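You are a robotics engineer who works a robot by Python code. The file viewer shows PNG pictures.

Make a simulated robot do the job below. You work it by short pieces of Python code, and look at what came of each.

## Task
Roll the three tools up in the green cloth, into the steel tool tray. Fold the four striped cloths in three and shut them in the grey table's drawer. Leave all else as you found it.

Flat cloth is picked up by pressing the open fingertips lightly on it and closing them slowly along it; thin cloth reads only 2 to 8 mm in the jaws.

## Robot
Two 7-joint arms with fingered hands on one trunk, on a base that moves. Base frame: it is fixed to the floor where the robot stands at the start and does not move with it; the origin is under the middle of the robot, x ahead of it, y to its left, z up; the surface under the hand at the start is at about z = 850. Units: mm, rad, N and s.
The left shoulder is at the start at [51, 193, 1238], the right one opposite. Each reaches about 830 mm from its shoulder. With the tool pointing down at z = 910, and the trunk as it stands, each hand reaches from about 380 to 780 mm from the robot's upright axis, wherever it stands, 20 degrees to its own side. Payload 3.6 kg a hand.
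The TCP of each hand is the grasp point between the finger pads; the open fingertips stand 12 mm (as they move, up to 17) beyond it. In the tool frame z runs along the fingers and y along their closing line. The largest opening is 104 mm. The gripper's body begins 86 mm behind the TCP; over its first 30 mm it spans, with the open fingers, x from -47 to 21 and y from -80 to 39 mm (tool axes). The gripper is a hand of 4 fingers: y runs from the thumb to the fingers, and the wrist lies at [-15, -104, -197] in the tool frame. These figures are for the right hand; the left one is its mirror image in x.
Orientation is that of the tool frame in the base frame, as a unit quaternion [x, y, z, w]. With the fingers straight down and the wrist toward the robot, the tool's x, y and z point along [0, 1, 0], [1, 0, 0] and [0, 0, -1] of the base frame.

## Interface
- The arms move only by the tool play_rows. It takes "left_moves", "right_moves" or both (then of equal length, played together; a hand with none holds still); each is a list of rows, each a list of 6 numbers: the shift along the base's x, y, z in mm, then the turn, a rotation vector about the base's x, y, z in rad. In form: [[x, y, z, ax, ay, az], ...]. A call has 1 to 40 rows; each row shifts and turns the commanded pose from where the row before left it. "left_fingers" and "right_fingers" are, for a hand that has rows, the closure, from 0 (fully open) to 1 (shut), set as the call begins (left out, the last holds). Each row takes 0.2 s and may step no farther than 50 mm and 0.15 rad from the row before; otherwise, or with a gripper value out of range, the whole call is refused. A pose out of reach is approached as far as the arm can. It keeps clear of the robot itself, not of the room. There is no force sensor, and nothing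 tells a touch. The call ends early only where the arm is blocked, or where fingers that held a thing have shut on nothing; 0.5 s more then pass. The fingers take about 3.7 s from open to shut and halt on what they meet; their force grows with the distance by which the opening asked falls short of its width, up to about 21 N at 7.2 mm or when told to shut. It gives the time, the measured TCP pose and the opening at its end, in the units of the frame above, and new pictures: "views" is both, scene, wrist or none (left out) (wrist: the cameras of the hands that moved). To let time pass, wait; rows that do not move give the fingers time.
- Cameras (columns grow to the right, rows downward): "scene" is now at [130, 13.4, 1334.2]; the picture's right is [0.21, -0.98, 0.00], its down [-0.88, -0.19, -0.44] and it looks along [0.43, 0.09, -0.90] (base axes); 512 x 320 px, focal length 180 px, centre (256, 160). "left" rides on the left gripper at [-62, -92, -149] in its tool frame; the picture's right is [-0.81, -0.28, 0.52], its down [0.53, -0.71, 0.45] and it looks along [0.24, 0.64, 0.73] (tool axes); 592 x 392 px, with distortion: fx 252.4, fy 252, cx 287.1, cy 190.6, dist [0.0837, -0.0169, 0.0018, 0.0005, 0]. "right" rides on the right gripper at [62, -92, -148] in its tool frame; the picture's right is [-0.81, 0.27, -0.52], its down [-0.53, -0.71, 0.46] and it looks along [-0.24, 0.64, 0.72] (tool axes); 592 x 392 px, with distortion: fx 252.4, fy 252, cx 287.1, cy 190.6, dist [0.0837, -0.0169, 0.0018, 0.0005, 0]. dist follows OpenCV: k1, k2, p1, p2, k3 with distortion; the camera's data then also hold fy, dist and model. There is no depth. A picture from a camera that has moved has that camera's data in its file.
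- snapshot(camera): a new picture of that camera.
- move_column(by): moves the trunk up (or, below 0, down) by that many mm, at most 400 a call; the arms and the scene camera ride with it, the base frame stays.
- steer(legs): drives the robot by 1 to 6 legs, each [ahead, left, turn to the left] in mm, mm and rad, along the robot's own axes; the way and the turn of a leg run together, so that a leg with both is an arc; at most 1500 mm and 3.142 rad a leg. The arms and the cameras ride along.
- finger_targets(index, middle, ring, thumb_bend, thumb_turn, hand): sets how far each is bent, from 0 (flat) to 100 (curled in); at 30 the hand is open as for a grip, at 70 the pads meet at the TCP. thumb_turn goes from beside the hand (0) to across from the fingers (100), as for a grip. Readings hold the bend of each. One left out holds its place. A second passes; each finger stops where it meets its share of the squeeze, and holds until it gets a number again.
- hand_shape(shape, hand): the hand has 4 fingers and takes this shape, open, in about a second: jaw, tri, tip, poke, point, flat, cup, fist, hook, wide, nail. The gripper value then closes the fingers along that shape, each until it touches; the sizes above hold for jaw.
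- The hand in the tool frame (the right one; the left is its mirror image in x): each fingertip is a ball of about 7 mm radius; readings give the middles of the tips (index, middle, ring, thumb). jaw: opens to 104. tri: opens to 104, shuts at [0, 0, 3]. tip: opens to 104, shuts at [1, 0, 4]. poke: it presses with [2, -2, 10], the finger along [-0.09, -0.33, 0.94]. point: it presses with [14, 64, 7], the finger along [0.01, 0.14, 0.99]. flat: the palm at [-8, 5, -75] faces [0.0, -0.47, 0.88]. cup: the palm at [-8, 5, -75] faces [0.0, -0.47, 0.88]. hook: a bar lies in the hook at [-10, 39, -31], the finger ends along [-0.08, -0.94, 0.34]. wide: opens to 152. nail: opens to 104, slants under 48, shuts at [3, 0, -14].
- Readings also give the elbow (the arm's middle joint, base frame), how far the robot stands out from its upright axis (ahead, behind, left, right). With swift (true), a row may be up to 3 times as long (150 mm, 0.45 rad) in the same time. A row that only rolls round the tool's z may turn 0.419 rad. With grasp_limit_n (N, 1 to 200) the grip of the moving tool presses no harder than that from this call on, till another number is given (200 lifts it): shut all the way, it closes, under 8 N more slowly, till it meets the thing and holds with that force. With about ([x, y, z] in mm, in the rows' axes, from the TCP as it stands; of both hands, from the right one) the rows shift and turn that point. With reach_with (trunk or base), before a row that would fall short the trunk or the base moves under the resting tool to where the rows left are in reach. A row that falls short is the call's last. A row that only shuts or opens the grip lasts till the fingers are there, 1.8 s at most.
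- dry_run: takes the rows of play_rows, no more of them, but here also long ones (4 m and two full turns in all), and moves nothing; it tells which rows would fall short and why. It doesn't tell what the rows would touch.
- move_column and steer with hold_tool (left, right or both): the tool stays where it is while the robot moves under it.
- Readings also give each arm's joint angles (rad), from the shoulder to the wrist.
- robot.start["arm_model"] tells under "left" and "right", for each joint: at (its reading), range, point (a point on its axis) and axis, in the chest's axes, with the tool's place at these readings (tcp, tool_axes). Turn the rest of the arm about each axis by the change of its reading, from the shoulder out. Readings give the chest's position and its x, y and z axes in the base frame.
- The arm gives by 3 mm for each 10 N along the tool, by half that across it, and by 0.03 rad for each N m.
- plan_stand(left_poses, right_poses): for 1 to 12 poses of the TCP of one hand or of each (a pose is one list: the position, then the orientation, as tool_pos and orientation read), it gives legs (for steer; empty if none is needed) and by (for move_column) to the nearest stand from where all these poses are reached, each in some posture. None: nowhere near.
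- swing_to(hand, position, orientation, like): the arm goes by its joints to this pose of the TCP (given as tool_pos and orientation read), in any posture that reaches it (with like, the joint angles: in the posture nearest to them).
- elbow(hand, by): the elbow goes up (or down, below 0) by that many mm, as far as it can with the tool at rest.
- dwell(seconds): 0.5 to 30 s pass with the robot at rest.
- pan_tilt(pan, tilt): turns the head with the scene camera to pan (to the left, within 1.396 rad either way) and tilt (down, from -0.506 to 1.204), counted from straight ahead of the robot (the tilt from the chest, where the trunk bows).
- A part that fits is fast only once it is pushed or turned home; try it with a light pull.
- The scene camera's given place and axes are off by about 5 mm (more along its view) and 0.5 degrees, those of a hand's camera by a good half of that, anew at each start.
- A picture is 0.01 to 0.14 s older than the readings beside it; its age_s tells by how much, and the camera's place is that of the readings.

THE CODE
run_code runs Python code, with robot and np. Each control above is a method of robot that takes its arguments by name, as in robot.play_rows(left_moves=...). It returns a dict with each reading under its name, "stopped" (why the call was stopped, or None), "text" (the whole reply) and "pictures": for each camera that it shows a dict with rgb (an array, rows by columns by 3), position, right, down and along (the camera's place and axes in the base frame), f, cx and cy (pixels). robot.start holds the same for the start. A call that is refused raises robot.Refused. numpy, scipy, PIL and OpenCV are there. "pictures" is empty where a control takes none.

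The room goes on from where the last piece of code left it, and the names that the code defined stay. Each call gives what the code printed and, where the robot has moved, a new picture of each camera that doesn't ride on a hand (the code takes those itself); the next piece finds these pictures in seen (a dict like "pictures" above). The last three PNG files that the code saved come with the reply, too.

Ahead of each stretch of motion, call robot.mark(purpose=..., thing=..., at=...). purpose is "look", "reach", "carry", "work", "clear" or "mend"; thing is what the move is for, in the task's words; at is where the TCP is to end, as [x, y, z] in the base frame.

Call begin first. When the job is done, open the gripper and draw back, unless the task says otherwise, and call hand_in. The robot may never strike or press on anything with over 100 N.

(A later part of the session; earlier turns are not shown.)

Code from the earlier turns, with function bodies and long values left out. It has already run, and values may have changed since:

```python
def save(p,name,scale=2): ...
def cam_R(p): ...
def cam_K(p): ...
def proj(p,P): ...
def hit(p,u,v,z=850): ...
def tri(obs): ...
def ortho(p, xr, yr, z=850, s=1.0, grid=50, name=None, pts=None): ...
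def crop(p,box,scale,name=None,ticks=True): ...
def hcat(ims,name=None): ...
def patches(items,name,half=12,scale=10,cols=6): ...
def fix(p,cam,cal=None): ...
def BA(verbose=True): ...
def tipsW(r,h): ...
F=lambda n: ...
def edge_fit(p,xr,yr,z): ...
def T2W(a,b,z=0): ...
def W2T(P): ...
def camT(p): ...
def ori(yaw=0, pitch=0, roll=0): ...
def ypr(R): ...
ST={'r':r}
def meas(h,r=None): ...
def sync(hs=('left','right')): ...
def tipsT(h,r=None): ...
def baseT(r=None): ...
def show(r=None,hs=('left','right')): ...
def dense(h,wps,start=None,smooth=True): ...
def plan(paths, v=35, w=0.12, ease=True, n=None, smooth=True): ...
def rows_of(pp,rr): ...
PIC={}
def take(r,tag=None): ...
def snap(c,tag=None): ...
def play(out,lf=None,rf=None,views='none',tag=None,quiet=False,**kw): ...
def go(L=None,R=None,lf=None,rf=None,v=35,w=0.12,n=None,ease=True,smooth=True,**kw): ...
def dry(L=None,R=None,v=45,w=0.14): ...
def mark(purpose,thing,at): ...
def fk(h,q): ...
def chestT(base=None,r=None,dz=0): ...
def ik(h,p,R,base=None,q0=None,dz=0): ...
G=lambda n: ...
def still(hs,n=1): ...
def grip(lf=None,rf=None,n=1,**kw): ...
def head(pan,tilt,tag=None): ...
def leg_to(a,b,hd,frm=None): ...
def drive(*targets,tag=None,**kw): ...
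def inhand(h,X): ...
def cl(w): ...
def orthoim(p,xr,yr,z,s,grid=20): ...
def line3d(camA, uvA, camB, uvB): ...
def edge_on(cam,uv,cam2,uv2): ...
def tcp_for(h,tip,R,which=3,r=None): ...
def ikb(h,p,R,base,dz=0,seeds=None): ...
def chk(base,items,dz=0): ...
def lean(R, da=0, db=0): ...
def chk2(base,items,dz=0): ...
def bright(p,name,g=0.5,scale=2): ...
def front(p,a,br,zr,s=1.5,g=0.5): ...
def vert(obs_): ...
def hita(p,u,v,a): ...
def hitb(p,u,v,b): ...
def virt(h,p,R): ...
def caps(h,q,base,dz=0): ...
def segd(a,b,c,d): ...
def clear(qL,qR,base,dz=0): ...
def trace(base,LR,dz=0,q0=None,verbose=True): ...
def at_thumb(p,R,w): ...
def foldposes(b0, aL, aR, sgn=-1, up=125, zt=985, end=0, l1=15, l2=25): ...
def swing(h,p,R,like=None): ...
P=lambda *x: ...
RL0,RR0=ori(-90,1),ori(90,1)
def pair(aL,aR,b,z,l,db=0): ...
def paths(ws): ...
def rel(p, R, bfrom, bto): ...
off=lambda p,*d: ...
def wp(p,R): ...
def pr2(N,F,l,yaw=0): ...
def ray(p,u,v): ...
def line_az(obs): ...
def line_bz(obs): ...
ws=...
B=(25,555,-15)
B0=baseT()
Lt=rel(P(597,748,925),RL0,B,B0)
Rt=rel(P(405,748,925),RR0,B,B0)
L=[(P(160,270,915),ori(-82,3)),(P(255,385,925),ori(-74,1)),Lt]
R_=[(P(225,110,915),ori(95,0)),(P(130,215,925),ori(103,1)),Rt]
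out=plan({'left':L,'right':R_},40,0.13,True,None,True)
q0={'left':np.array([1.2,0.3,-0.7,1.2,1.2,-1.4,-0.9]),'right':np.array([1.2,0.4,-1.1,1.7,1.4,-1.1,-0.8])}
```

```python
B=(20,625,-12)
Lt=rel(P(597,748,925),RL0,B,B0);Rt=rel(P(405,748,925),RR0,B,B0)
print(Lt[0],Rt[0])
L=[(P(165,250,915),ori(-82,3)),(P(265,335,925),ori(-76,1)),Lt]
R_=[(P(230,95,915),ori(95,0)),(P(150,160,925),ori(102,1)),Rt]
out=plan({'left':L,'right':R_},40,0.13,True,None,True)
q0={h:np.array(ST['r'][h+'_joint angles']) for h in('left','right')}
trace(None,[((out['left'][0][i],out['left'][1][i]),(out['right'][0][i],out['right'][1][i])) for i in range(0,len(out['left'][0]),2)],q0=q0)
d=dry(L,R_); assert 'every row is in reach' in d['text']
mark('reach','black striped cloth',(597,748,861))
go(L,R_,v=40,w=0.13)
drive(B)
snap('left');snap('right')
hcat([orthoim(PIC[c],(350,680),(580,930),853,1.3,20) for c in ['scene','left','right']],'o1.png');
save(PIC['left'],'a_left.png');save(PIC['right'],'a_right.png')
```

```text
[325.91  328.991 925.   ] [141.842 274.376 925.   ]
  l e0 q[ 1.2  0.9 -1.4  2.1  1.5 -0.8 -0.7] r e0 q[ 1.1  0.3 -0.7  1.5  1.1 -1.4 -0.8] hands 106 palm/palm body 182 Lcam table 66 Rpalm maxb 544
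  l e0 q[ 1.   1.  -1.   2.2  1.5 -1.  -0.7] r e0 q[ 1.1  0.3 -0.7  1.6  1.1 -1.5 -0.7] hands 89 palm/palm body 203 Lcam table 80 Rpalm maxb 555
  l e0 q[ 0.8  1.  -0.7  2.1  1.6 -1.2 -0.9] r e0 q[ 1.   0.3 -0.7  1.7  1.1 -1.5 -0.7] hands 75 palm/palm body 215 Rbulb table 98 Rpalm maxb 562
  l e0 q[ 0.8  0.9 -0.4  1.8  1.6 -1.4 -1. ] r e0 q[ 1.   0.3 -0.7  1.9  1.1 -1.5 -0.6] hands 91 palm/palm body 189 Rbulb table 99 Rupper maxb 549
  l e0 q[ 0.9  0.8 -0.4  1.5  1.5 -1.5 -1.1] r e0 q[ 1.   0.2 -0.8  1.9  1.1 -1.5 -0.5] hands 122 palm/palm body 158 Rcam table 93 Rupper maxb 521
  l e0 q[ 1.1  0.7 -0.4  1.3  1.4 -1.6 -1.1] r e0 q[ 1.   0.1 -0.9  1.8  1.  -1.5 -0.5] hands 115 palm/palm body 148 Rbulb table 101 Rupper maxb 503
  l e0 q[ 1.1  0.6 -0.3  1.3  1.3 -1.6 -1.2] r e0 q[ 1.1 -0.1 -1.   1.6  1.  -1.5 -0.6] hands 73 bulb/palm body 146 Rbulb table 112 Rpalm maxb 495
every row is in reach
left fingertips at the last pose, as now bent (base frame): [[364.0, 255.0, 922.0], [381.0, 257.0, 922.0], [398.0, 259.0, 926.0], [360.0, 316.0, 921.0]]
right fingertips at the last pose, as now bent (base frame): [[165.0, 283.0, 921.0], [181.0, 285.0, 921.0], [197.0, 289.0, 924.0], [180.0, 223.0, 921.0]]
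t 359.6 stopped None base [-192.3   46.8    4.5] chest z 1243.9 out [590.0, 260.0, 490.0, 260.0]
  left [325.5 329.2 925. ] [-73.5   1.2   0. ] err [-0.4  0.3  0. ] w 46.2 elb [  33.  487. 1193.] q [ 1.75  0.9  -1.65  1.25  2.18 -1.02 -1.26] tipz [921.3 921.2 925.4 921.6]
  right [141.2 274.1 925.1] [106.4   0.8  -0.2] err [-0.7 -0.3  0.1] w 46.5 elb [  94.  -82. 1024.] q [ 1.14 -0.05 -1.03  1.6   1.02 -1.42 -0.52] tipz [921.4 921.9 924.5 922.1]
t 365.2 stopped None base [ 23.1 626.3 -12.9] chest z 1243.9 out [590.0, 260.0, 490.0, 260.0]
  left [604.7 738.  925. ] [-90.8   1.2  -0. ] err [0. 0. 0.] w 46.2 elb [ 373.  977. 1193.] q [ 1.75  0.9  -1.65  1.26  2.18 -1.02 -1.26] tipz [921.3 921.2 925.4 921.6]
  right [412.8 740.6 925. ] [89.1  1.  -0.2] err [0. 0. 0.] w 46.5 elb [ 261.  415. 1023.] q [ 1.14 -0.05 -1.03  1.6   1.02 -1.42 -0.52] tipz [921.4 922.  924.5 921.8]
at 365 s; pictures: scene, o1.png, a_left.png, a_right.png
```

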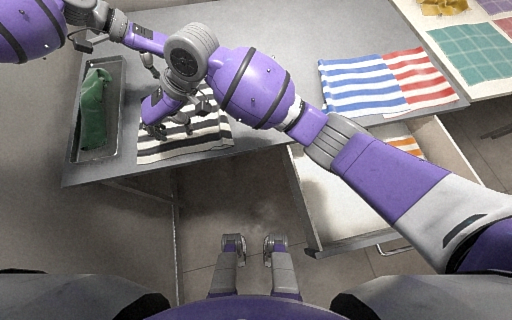

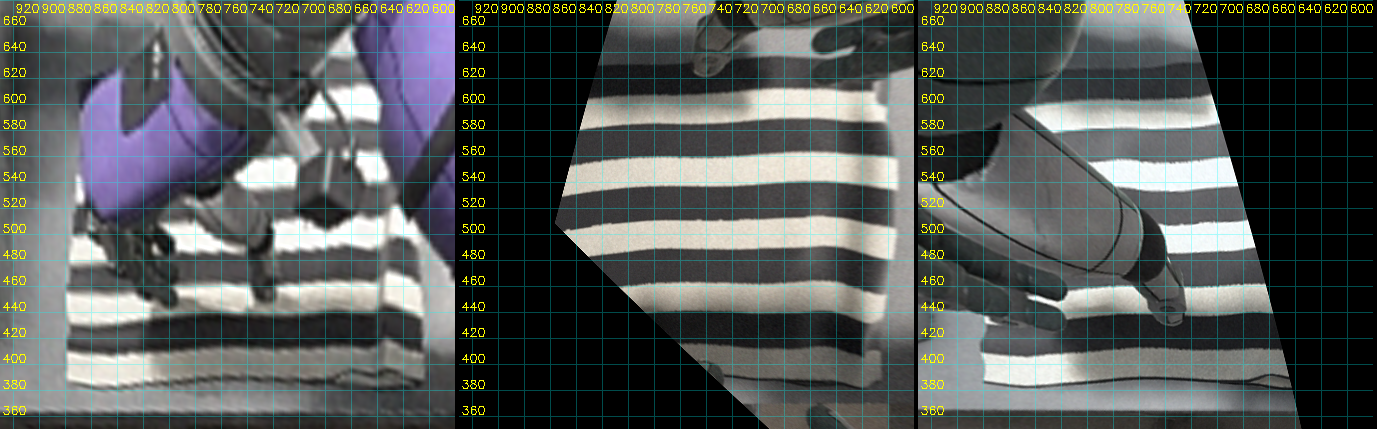

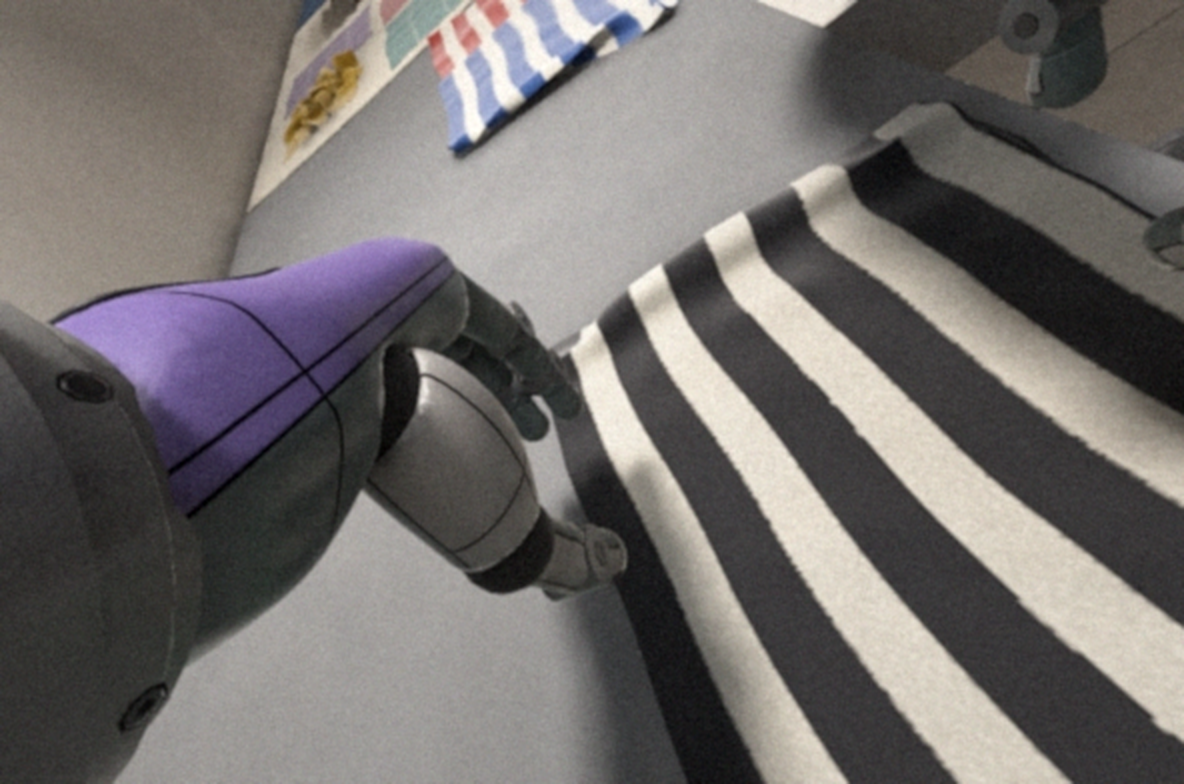

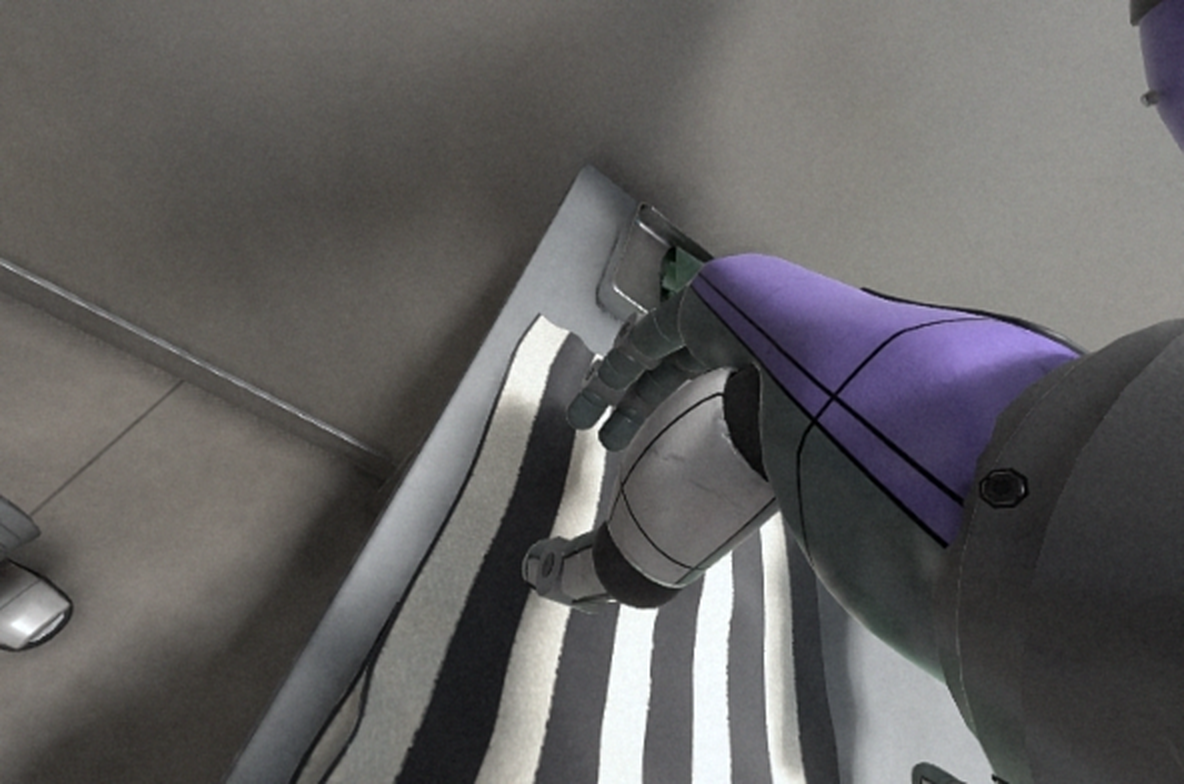

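```python
RL,RR=lean(ori(-93,1),0,1),lean(ori(87,1),0,1)
mark('reach','black striped cloth',(409,752,861))
L=[(P(595,740,882),RL),(P(595,740,861.2),RL)];R_=[(P(409,752,882),RR),(P(409,752,861.2),RR)]
d=dry(L,R_); assert 'every row is in reach' in d['text']
go(L,R_,v=20)
mark('carry','black striped cloth',(400,690,1135))
grip(1,1,n=1,quiet=True)
L=[(P(595,738,890),RL),(P(594,730,945),RL0)]
R_=[(P(408,748,890),RR),(P(405,734,945),RR0)]
go(L,R_,v=24,views='both')
save(PIC['scene'],'a_scene.png'); save(PIC['left'],'a_left.png'); save(PIC['right'],'a_right.png')
```

```text
every row is in reach
left fingertips at the last pose, as now bent (base frame): [[674.0, 630.0, 858.0], [690.0, 627.0, 858.0], [707.0, 623.0, 862.0], [690.0, 689.0, 857.0]]
right fingertips at the last pose, as now bent (base frame): [[501.0, 725.0, 857.0], [518.0, 721.0, 857.0], [534.0, 719.0, 860.0], [496.0, 663.0, 858.0]]
t 366.8 stopped None base [ 23.1 626.4 -12.9] chest z 1244.5 out [580.0, 260.0, 480.0, 260.0]
  left [595.6 739.8 863.6] [-93.    1.8   0.4] err [ 0.6 -0.2  2.4] w 46.9 elb [ 373.  966. 1161.] q [ 1.61  0.86 -1.62  1.17  2.2  -0.97 -1.42] tipz [860.2 860.2 864.6 859. ]
  right [408.8 752.4 862.7] [87.1  0.1 -0.2] err [-0.2  0.4  1.5] w 46.9 elb [ 258.  410. 1021.] q [ 1.14 -0.02 -1.2   1.5   1.02 -1.21 -0.5 ] tipz [859.3 859.2 861.8 859.4]
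t 371.7 stopped None base [ 23.1 626.4 -12.9] chest z 1244.1 out [580.0, 260.0, 490.0, 260.0]
  left [594.1 729.8 945. ] [-90.    1.3   0.2] err [ 0.1 -0.2  0. ] w 0.0 elb [ 368.  987. 1202.] q [ 1.78  0.94 -1.64  1.36  2.14 -1.   -1.16] tipz [940.7 941.  945.6 941.8]
  right [405.6 734.4 944.7] [89.9  0.8 -0.1] err [ 0.6  0.4 -0.3] w 0.0 elb [ 278.  394. 1046.] q [ 1.24  0.01 -1.11  1.66  1.13 -1.37 -0.43] tipz [941.3 938.9 943.9 941. ]
at 372 s; pictures: scene, a_scene.png, a_left.png, a_right.png
```

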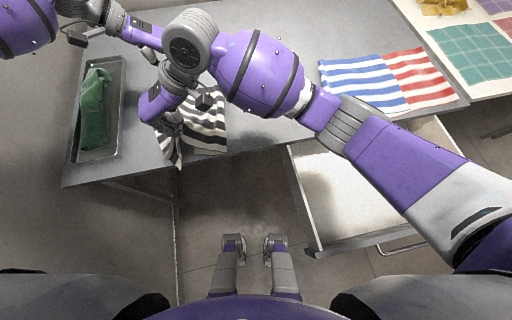

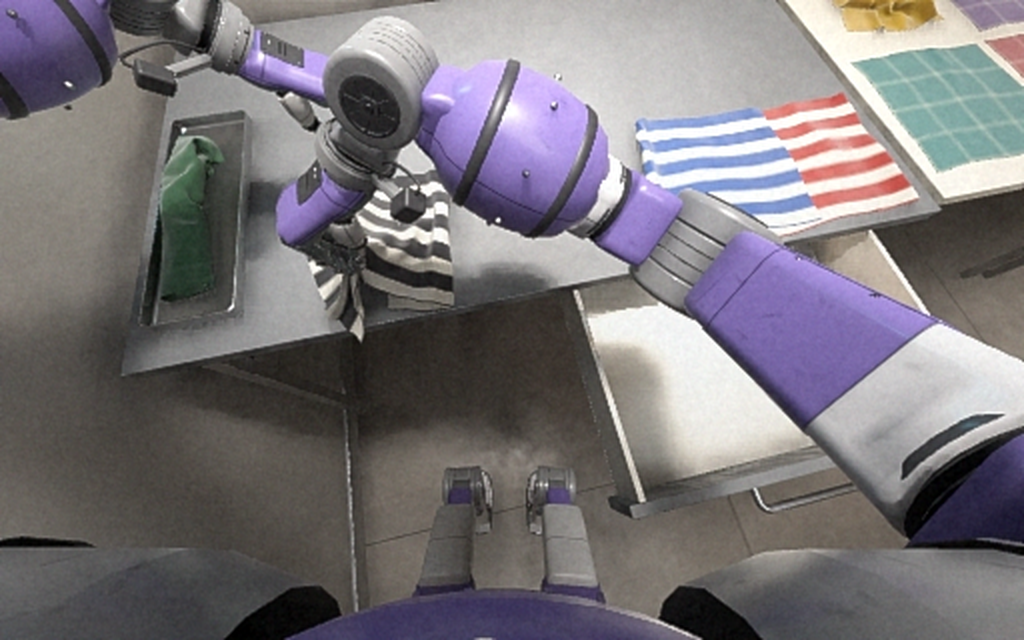

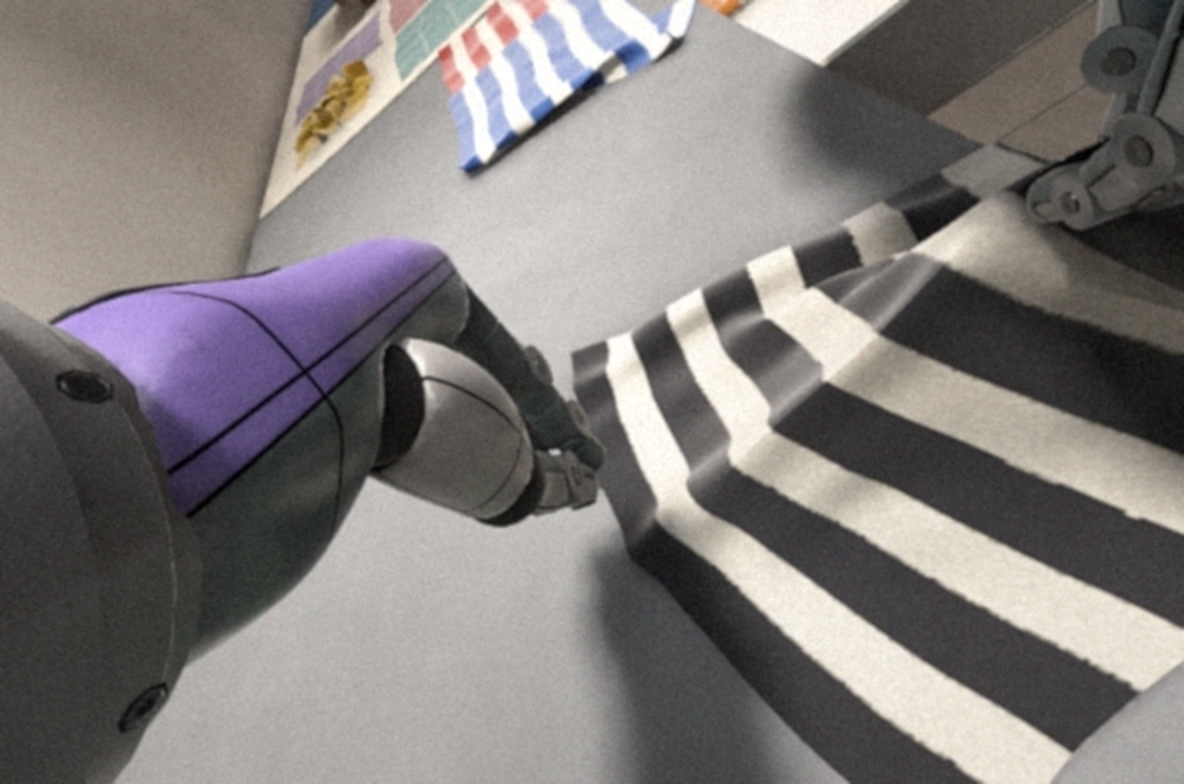

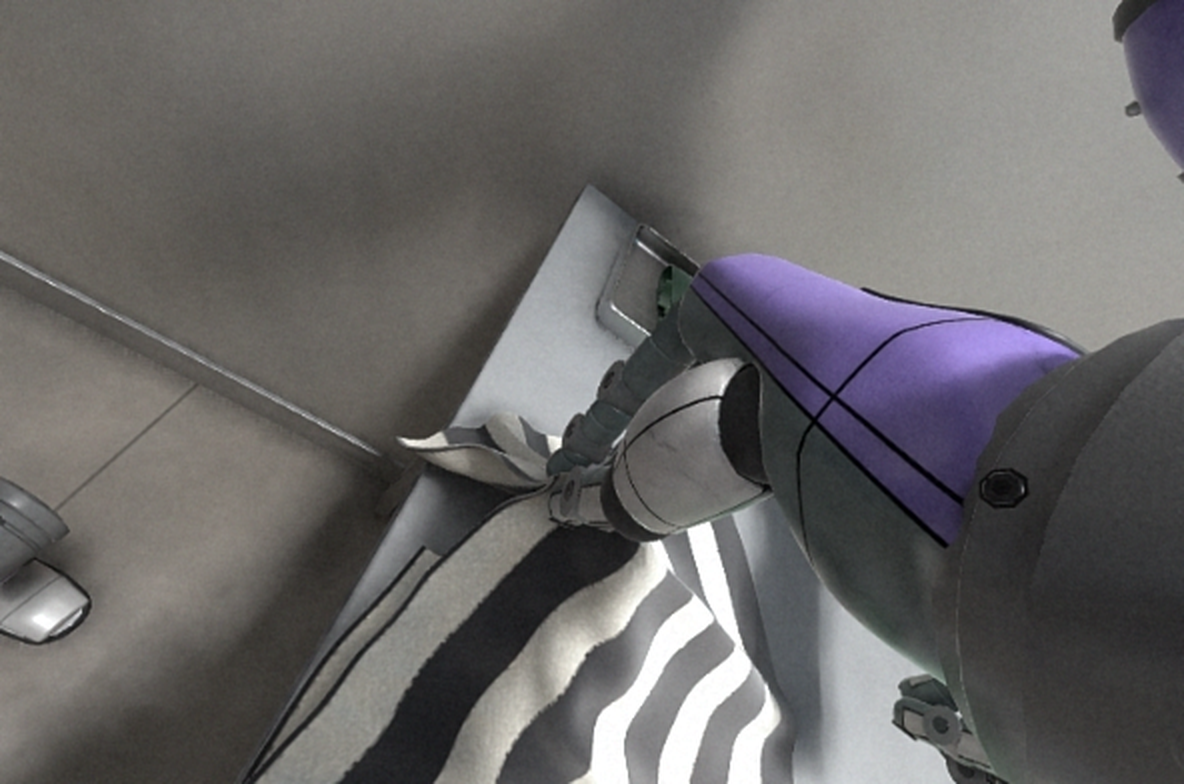

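```python
snap('left');snap('right');snap('scene')
hcat([orthoim(PIC[c],(330,680),(560,900),852,1.3,20) for c in ['scene','left','right']],'o1.png');
print([hit(PIC['left'],u,v,852).round(0) for u,v in[(286,176),(315,275),(410,391),(535,377),(591,333)]])
```

```text
[array([606., 584., 852.]), array([616., 726., 852.]), array([580., 827., 852.]), array([511., 838., 852.]), array([473., 828., 852.])]
at 372 s; pictures: o1.png
```

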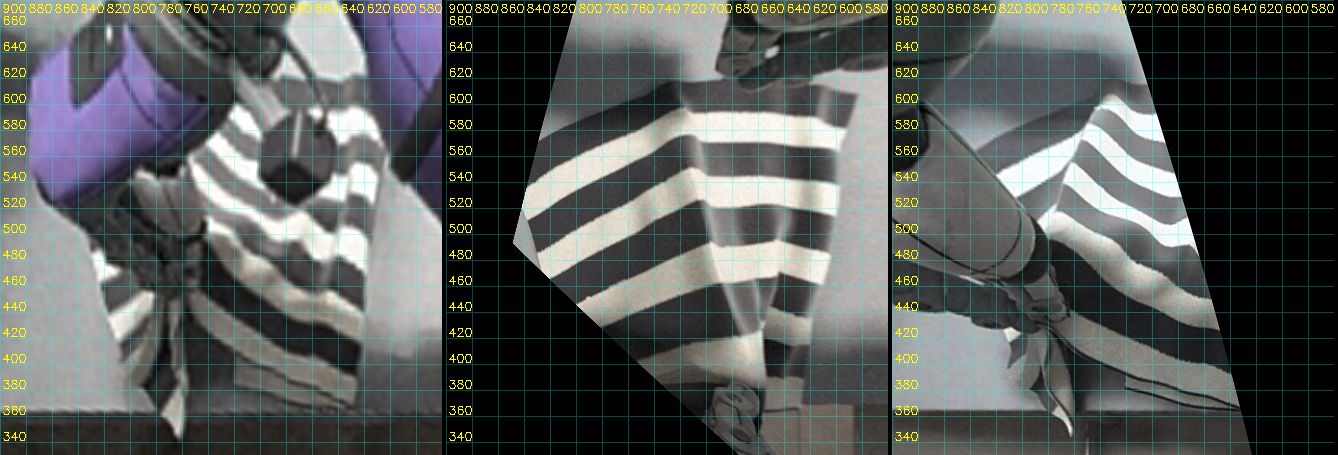

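```python
mark('mend','black striped cloth',(582,738,864))
go([(P(584,737,905),RL0),(P(582,738,864),RL0)],None,lf=cl(42),n=9,views='wrist')
save(PIC['left'],'a_left0.png')
grip(1,None,n=1,quiet=True)
mark('carry','black striped cloth',(400,690,1135))
L=[(P(586,736,900),RL0),(P(596,728,960),RL0)]
R_=[(P(405,734,950),RR0),(P(403,728,975),RR0)]
go(L,R_,v=24,views='both')
save(PIC['left'],'a_left.png'); save(PIC['right'],'a_right.png')
```

```text
t 374.0 stopped None base [ 23.1 626.4 -12.9] chest z 1243.9 out [570.0, 260.0, 490.0, 260.0]
  left [582.5 737.9 864.3] [-90.    1.3   0.1] err [ 0.5 -0.1  0.3] w 41.2 elb [ 365.  981. 1167.] q [ 1.62  0.91 -1.66  1.29  2.17 -0.89 -1.31] tipz [860.7 861.3 864.  860.5]
t 378.4 stopped None base [ 23.1 626.4 -12.9] chest z 1244.2 out [580.0, 260.0, 490.0, 260.0]
  left [596.4 728.3 959.7] [-90.    1.3   0.2] err [ 0.4  0.3 -0.3] w 0.0 elb [ 368.  986. 1208.] q [ 1.81  0.94 -1.63  1.37  2.14 -1.03 -1.14] tipz [954.5 954.7 958.7 954.7]
  right [403.5 728.1 975.4] [89.9  0.8 -0.1] err [0.5 0.1 0.4] w 0.0 elb [ 286.  390. 1058.] q [ 1.29  0.02 -1.08  1.71  1.16 -1.43 -0.39] tipz [972.  969.6 974.6 971.7]
at 379 s; pictures: scene, a_left0.png, a_left.png, a_right.png
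```

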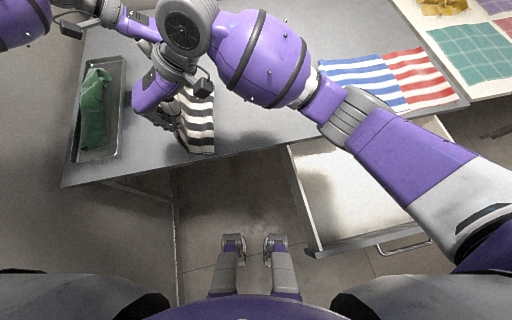

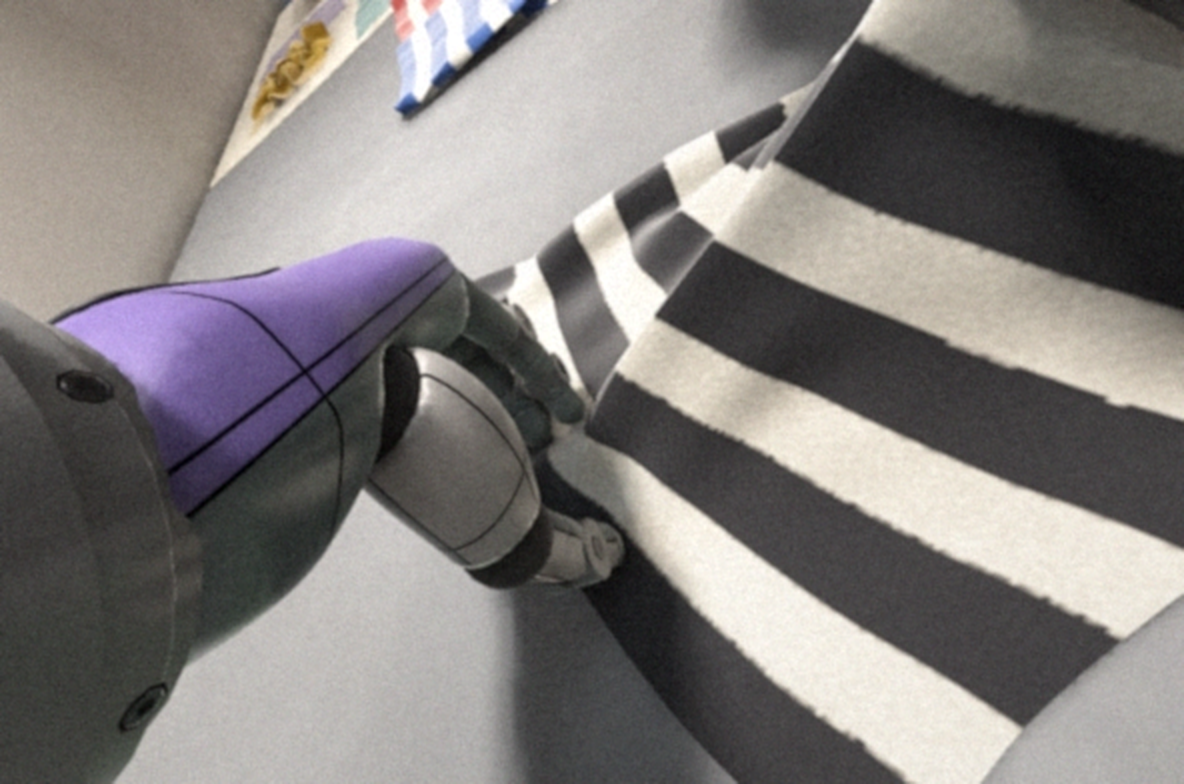

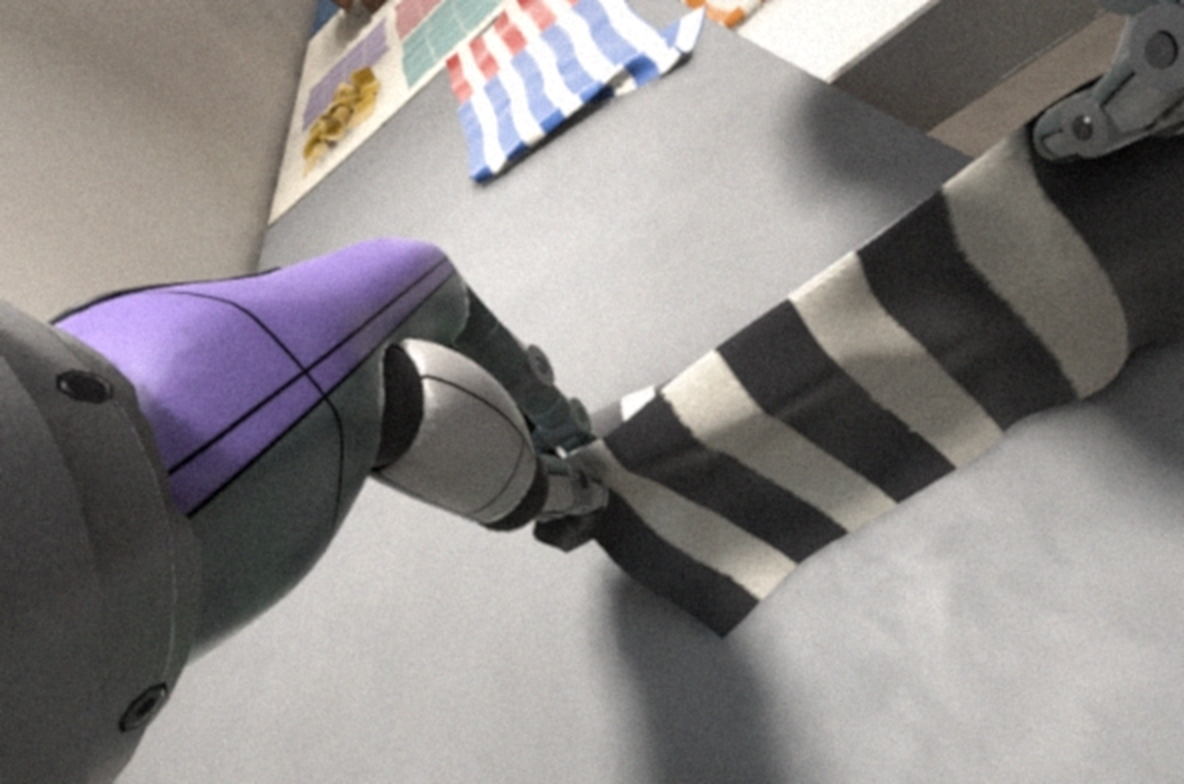

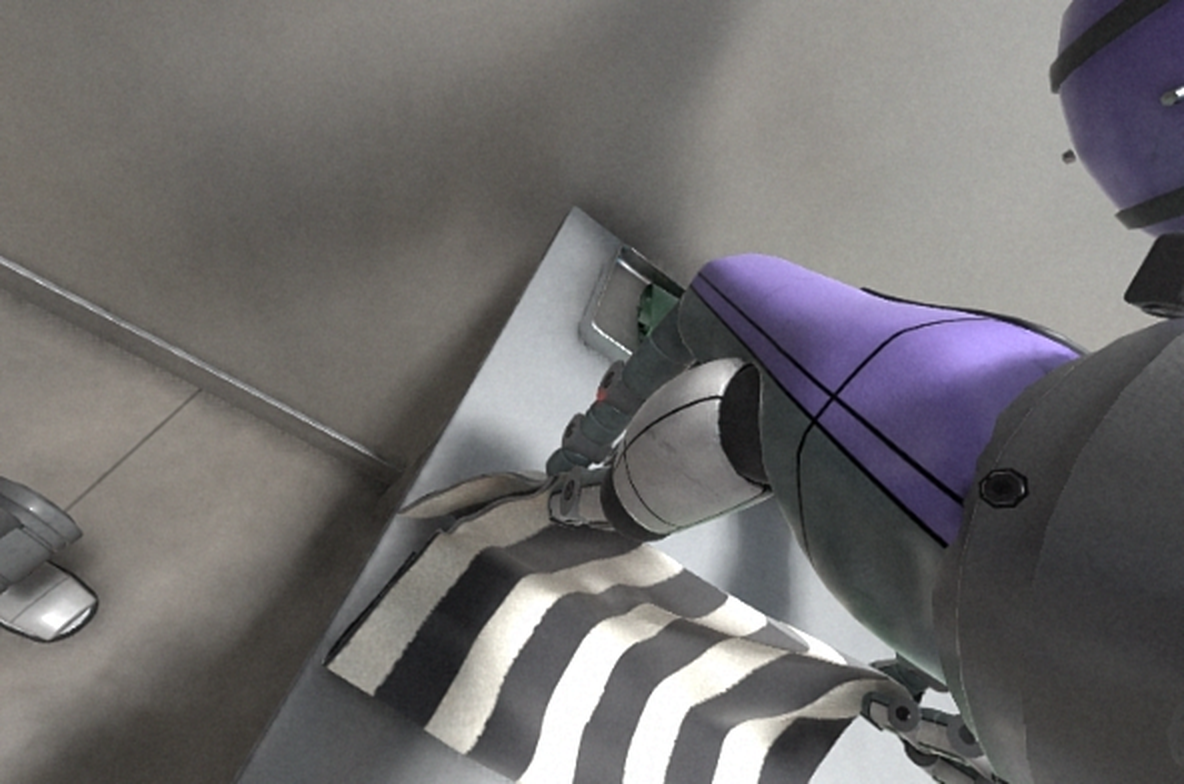

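```python
L=[(P(596,700,1040),lean(RL0,0,2)),(P(594,660,1125),lean(RL0,0,4))]
R_=[(P(402,700,1052),lean(RR0,0,2)),(P(400,660,1135),lean(RR0,0,4))]
d=dry(L,R_); assert 'every row is in reach' in d['text']
go(L,R_,v=26)
robot.snapshot(camera='scene')
for c in ('scene','left','right'): snap(c)
save(PIC['scene'],'a_scene.png'); save(PIC['left'],'a_left.png'); save(PIC['right'],'a_right.png')
```

```text
every row is in reach
left fingertips at the last pose, as now bent (base frame): [[665.0, 575.0, 1120.0], [682.0, 575.0, 1120.0], [702.0, 575.0, 1124.0], [674.0, 587.0, 1120.0]]
right fingertips at the last pose, as now bent (base frame): [[477.0, 608.0, 1131.0], [494.0, 602.0, 1130.0], [508.0, 600.0, 1134.0], [481.0, 596.0, 1131.0]]
t 381.9 stopped None base [ 23.1 626.4 -12.9] chest z 1244.3 out [600.0, 260.0, 470.0, 280.0]
  left [ 594.6  659.7 1124.2] [-90.    4.9  -0.1] err [ 0.6 -0.3 -0.8] w 0.0 elb [ 386.  959. 1272.] q [ 2.09  0.84 -1.57  1.39  2.19 -1.2  -0.87] tipz [1119.3 1119.4 1123.  1118.7]
  right [ 400.3  660.5 1134.4] [89.8 -3.  -0.1] err [ 0.3  0.5 -0.6] w 0.0 elb [ 327.  337. 1183.] q [ 1.72  0.15 -0.99  1.8   1.58 -1.57 -0.2 ] tipz [1130.8 1128.6 1133.6 1131.2]
at 383 s; pictures: scene, a_scene.png, a_left.png, a_right.png
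```

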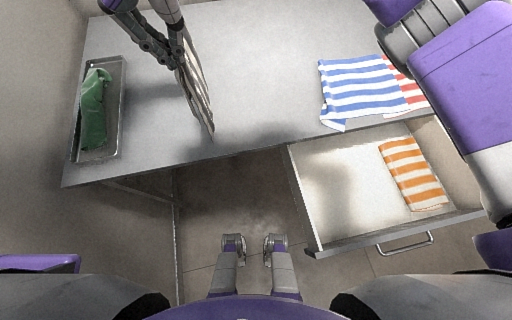

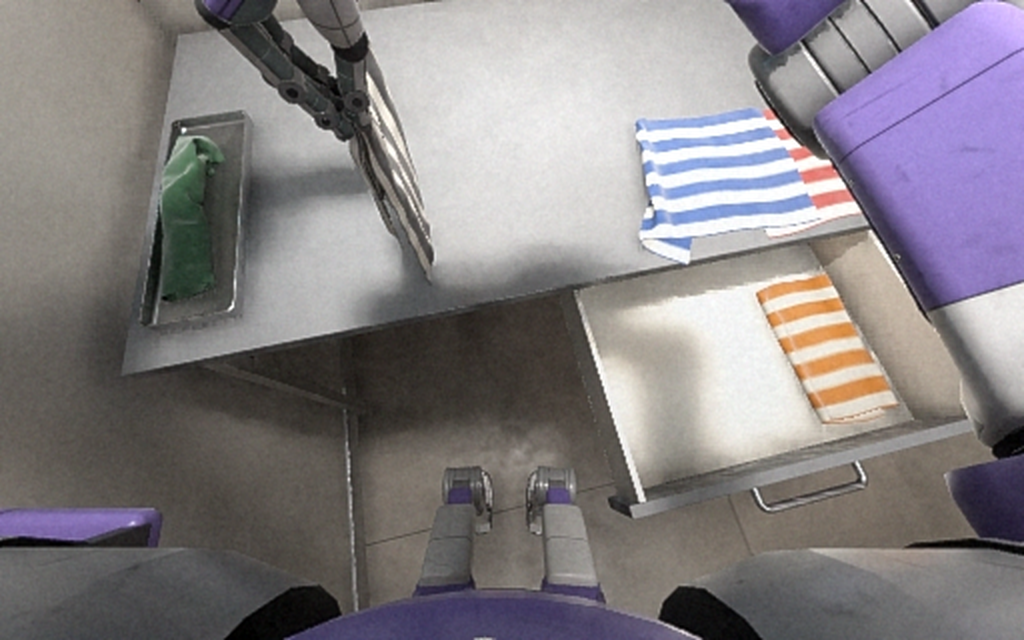

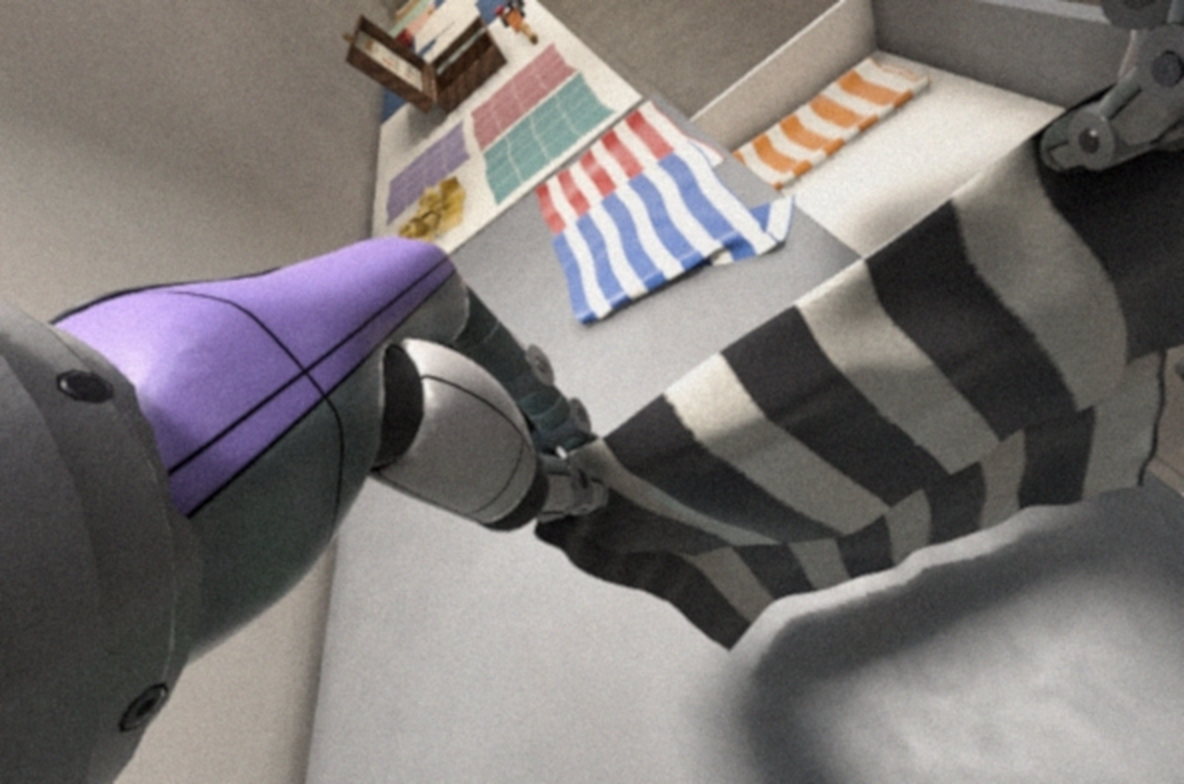

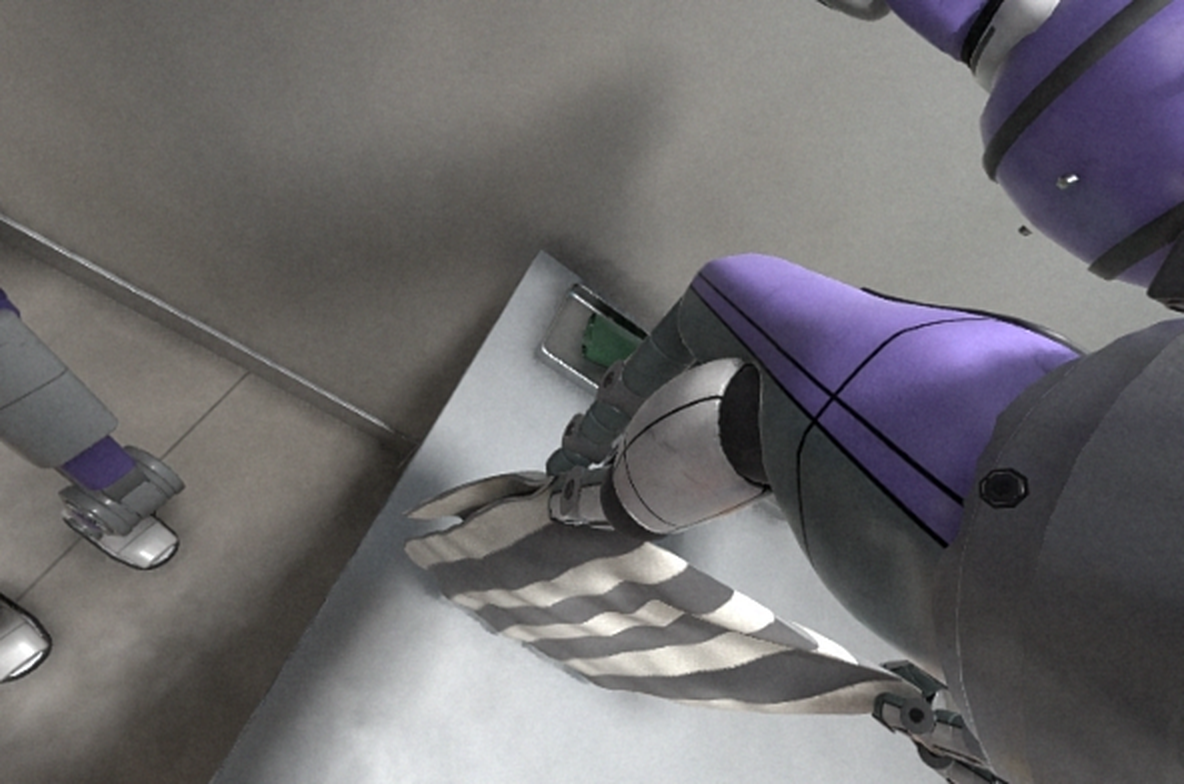

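```python
S,Lc,Rc=PIC['scene'],PIC['left'],PIC['right']
print('long near',tri([(Lc,570,243),(Rc,202,273),(S,215,140)]))
print('short near',tri([(Rc,203,258),(S,193,116)]))
for name,pts in [('long',[(366,325),(386,300),(425,288),(490,263),(540,250),(570,243)]),('short',[(345,277),(395,270),(445,253),(475,235),(500,220),(540,205),(565,181),(591,172)])]:
    print(name,[hitb(Lc,u,v,662).round(0)[[0,2]].tolist() for u,v in pts])
crop(Lc,(250,150,592,340),3,'c1.png');crop(S,(160,20,240,150),6,'c2.png')
```

```text
long near (array([390.765, 666.217, 891.016]), [9.112714607951505, 7.698117536547182, 6.198882545573972])
short near (array([ 363.342,  656.227, 1043.165]), [7.930734612838425, 3.902626556269553])
long [[630.0, 860.0], [581.0, 918.0], [535.0, 900.0], [460.0, 890.0], [406.0, 865.0], [374.0, 847.0]]
short [[590.0, 1023.0], [549.0, 986.0], [499.0, 972.0], [470.0, 981.0], [448.0, 988.0], [416.0, 982.0], [400.0, 1005.0], [382.0, 1000.0]]
at 383 s; pictures: c1.png, c2.png
```

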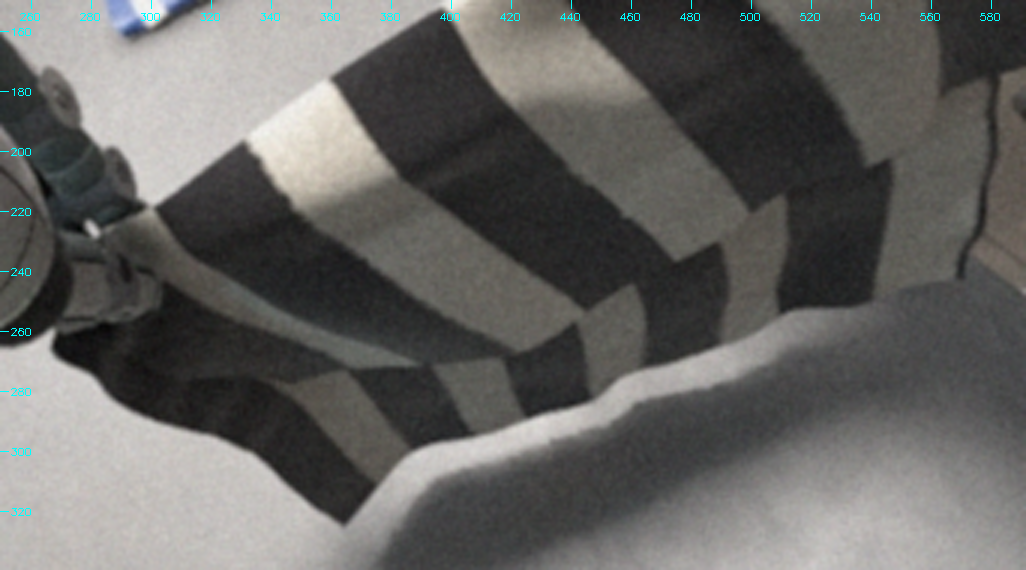

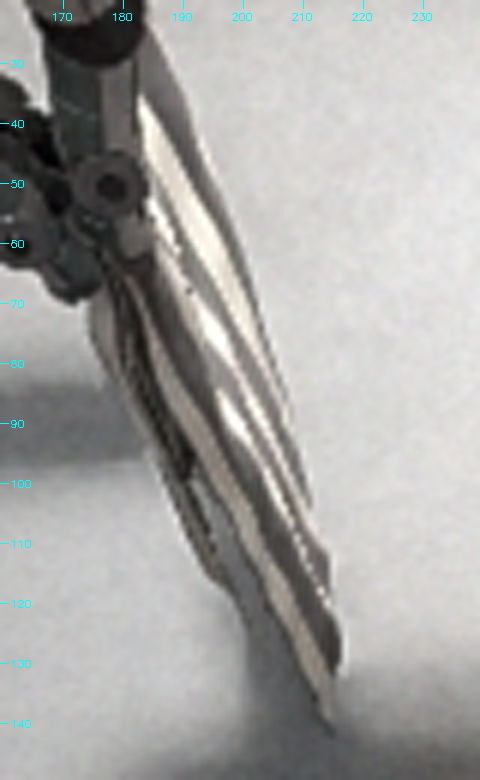

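```python
for c in ('scene','left','right'): snap(c)
S,Lc,Rc=PIC['scene'],PIC['left'],PIC['right']
crop(Lc,(250,150,592,340),3,'c1.png');crop(S,(160,20,240,150),6,'c2.png');crop(Rc,(185,215,470,375),3,'c3.png')
```

```text
at 384 s; pictures: c1.png, c2.png, c3.png
```

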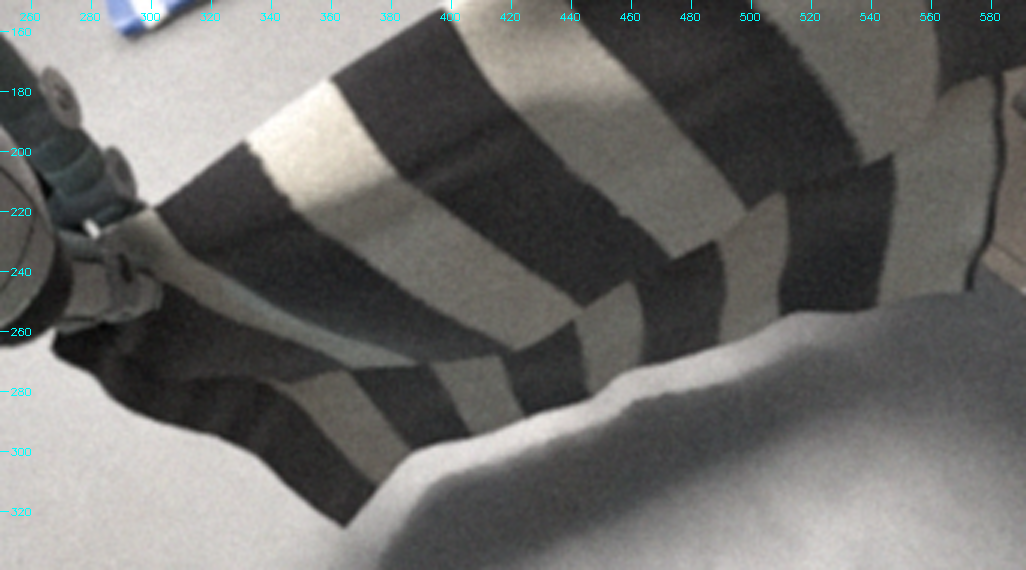

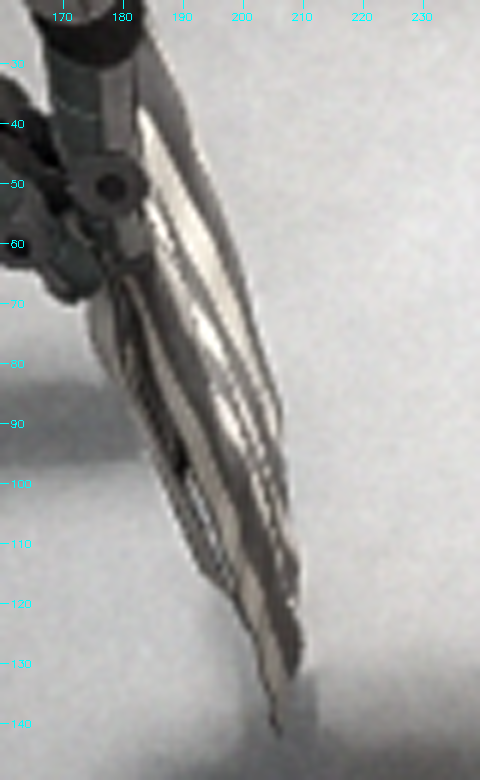

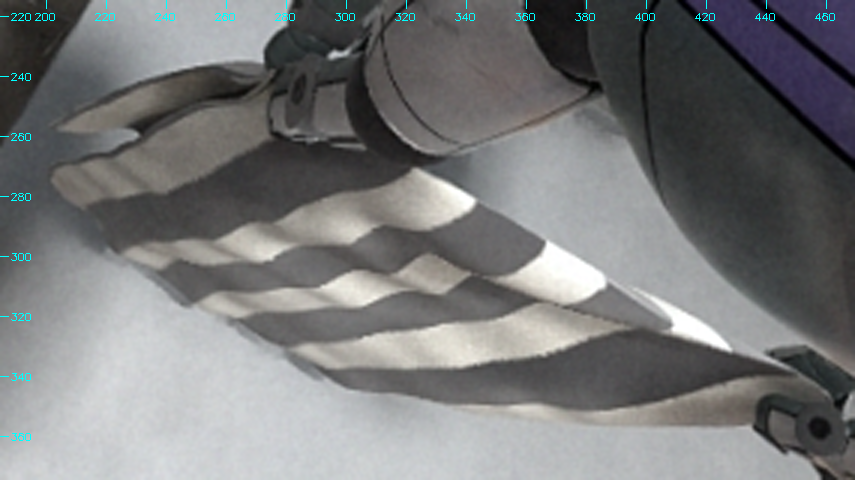

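```python
print('long near',tri([(Lc,573,246),(Rc,201,271),(S,206,143)]),tri([(Lc,573,246),(Rc,201,271)]))
print('short near',tri([(Rc,203,258),(S,200,121)]))
for z in (1000,1010,1020,1030): q=hit(Rc,203,258,z);print(q.round(0),proj(S,q).round(0),proj(Lc,q).round(0))
print('long 2/3',tri([(Lc,510,254),(Rc,222,297)]),tri([(Lc,445,283),(Rc,262,322)]))
```

```text
long near (array([389.008, 676.582, 889.209]), [2.052582699174824, 2.0130015082100403, 0.6465598078741078]) (array([388.574, 677.411, 888.313]), [3.2773491688513, 1.4437306349007801])
short near (array([ 364.664,  655.032, 1025.096]), [0.4015590937258031, 0.20113349068414887])
[ 367.  662. 1000.] [[200. 127.]] [[614. 162.]]
[ 366.  659. 1010.] [[200. 125.]] [[615. 151.]]
[ 365.  656. 1020.] [[200. 122.]] [[616. 139.]]
[ 364.  653. 1030.] [[200. 120.]] [[617. 127.]]
long 2/3 (array([435.019, 660.313, 883.053]), [1.8284945456653359, 1.0192579044452383]) (array([511.87 , 657.503, 873.548]), [0.7155876717680599, 0.5226019204646121])
at 384 s; pictures: none, as the robot has not moved
```

```python
def pz(aR,aL,b,z,l,dz=0,db=0): # right hand near, left hand far; dz, db: offsets of the far hand
    return (P(aL,b+db,z+dz),lean(RL0,0,l)),(P(aR,b,z),lean(RR0,0,l))
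B=(-188,150,-5)
q0={h:np.array(ST['r'][h+'_joint angles']) for h in('left','right')}
e=trace(B,[pz(128,322,190,1125,4),pz(110,304,186,1010,3),pz(110,304,66,854,0),pz(110,304,193,742,16)],q0=q0)
assert e<1
mark('carry','black striped cloth',(110,186,1010))
L,R_=paths([pz(396,590,652,1143,4,3)]);go(L,R_,n=3,quiet=True)
drive(B)
L,R_=paths([pz(128,322,190,1122,4,3),pz(110,304,186,1010,3,3)])
d=dry(L,R_); assert 'every row is in reach' in d['text']
go(L,R_,v=20)
```

```text
l e0 q[ 1.7  0.7 -1.   1.6  1.8 -1.4 -0.6] r e0 q[ 1.5  0.2 -0.8  2.1  1.5 -1.7  0.1] hands 103 cam/palm body 82 Rcam table 231 Rupper maxb 548
  l e0 q[ 1.3  0.6 -0.8  1.7  1.5 -1.4 -0.7] r e0 q[ 1.2  0.3 -0.9  2.3  1.2 -1.6 -0.1] hands 103 cam/palm body 68 Rcam table 141 Rupper maxb 538
  l e0 q[ 1.1  0.2 -0.9  1.4  1.2 -1.2 -0.8] r e0 q[ 0.7  0.8 -0.8  2.2  1.2 -1.2 -0.7] hands 103 cam/palm body 175 Rcam table 41 Rpalm maxb 425
  l e0 q[ 0.8  0.3 -0.4  1.   1.4 -1.3 -1.6] r e0 q[ 0.8  0.2 -1.2  1.7  0.7 -1.3 -0.5] hands 103 cam/palm body 130 Rbulb table -76 Rpalm maxb 460
t 389.9 stopped None base [-184.1  143.5   -4.5] chest z 1244.3 out [600.0, 260.0, 470.0, 280.0]
  left [ 372.6  252.4 1145.1] [-81.5   5.2  -0.1] err [0. 0. 0.] w 0.0 elb [ 126.  521. 1280.] q [ 2.12  0.82 -1.55  1.39  2.19 -1.22 -0.82] tipz [1140.3 1140.3 1144.  1139.6]
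  right [ 180.4  224.  1142.8] [98.2 -3.1 -0.1] err [0. 0. 0.] w 0.0 elb [ 158. -104. 1186.] q [ 1.73  0.16 -0.97  1.82  1.6  -1.58 -0.19] tipz [1139.2 1137.  1142.  1139.6]
every row is in reach
left fingertips at the last pose, as now bent (base frame): [[317.0, 141.0, 1009.0], [334.0, 141.0, 1008.0], [353.0, 142.0, 1012.0], [325.0, 153.0, 1009.0]]
right fingertips at the last pose, as now bent (base frame): [[128.0, 174.0, 1006.0], [145.0, 169.0, 1005.0], [159.0, 166.0, 1009.0], [132.0, 163.0, 1006.0]]
t 393.1 stopped None base [-184.2  143.3   -4.5] chest z 1245.4 out [540.0, 260.0, 470.0, 360.0]
  left [ 304.3  185.2 1013.3] [-89.9   4.1  -0.2] err [ 0.3 -0.8  0.3] w 0.0 elb [ 130.  521. 1228.] q [ 1.9   0.82 -1.63  1.7   2.03 -0.93 -0.8 ] tipz [1008.4 1008.4 1012.1 1007.9]
  right [ 109.9  185.4 1009.7] [89.9 -1.8 -0. ] err [-0.1 -0.6 -0.3] w 0.0 elb [ 101. -177. 1093.] q [ 1.38  0.42 -1.13  2.26  1.26 -1.4   0.02] tipz [1006.2 1003.9 1008.9 1006.3]
at 393 s; pictures: scene
```

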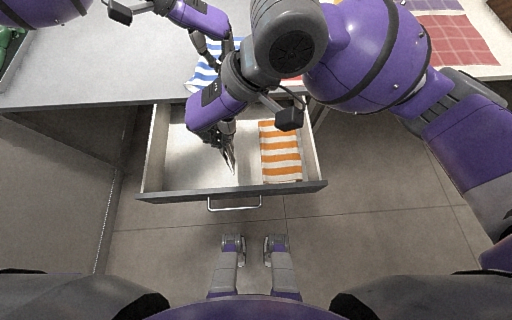

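```python
for c in ('scene','left','right'): snap(c)
S,Lc,Rc=PIC['scene'],PIC['left'],PIC['right']
save(S,'a_scene.png'); save(Lc,'a_left.png'); save(Rc,'a_right.png')
```

```text
at 394 s; pictures: a_scene.png, a_left.png, a_right.png
```

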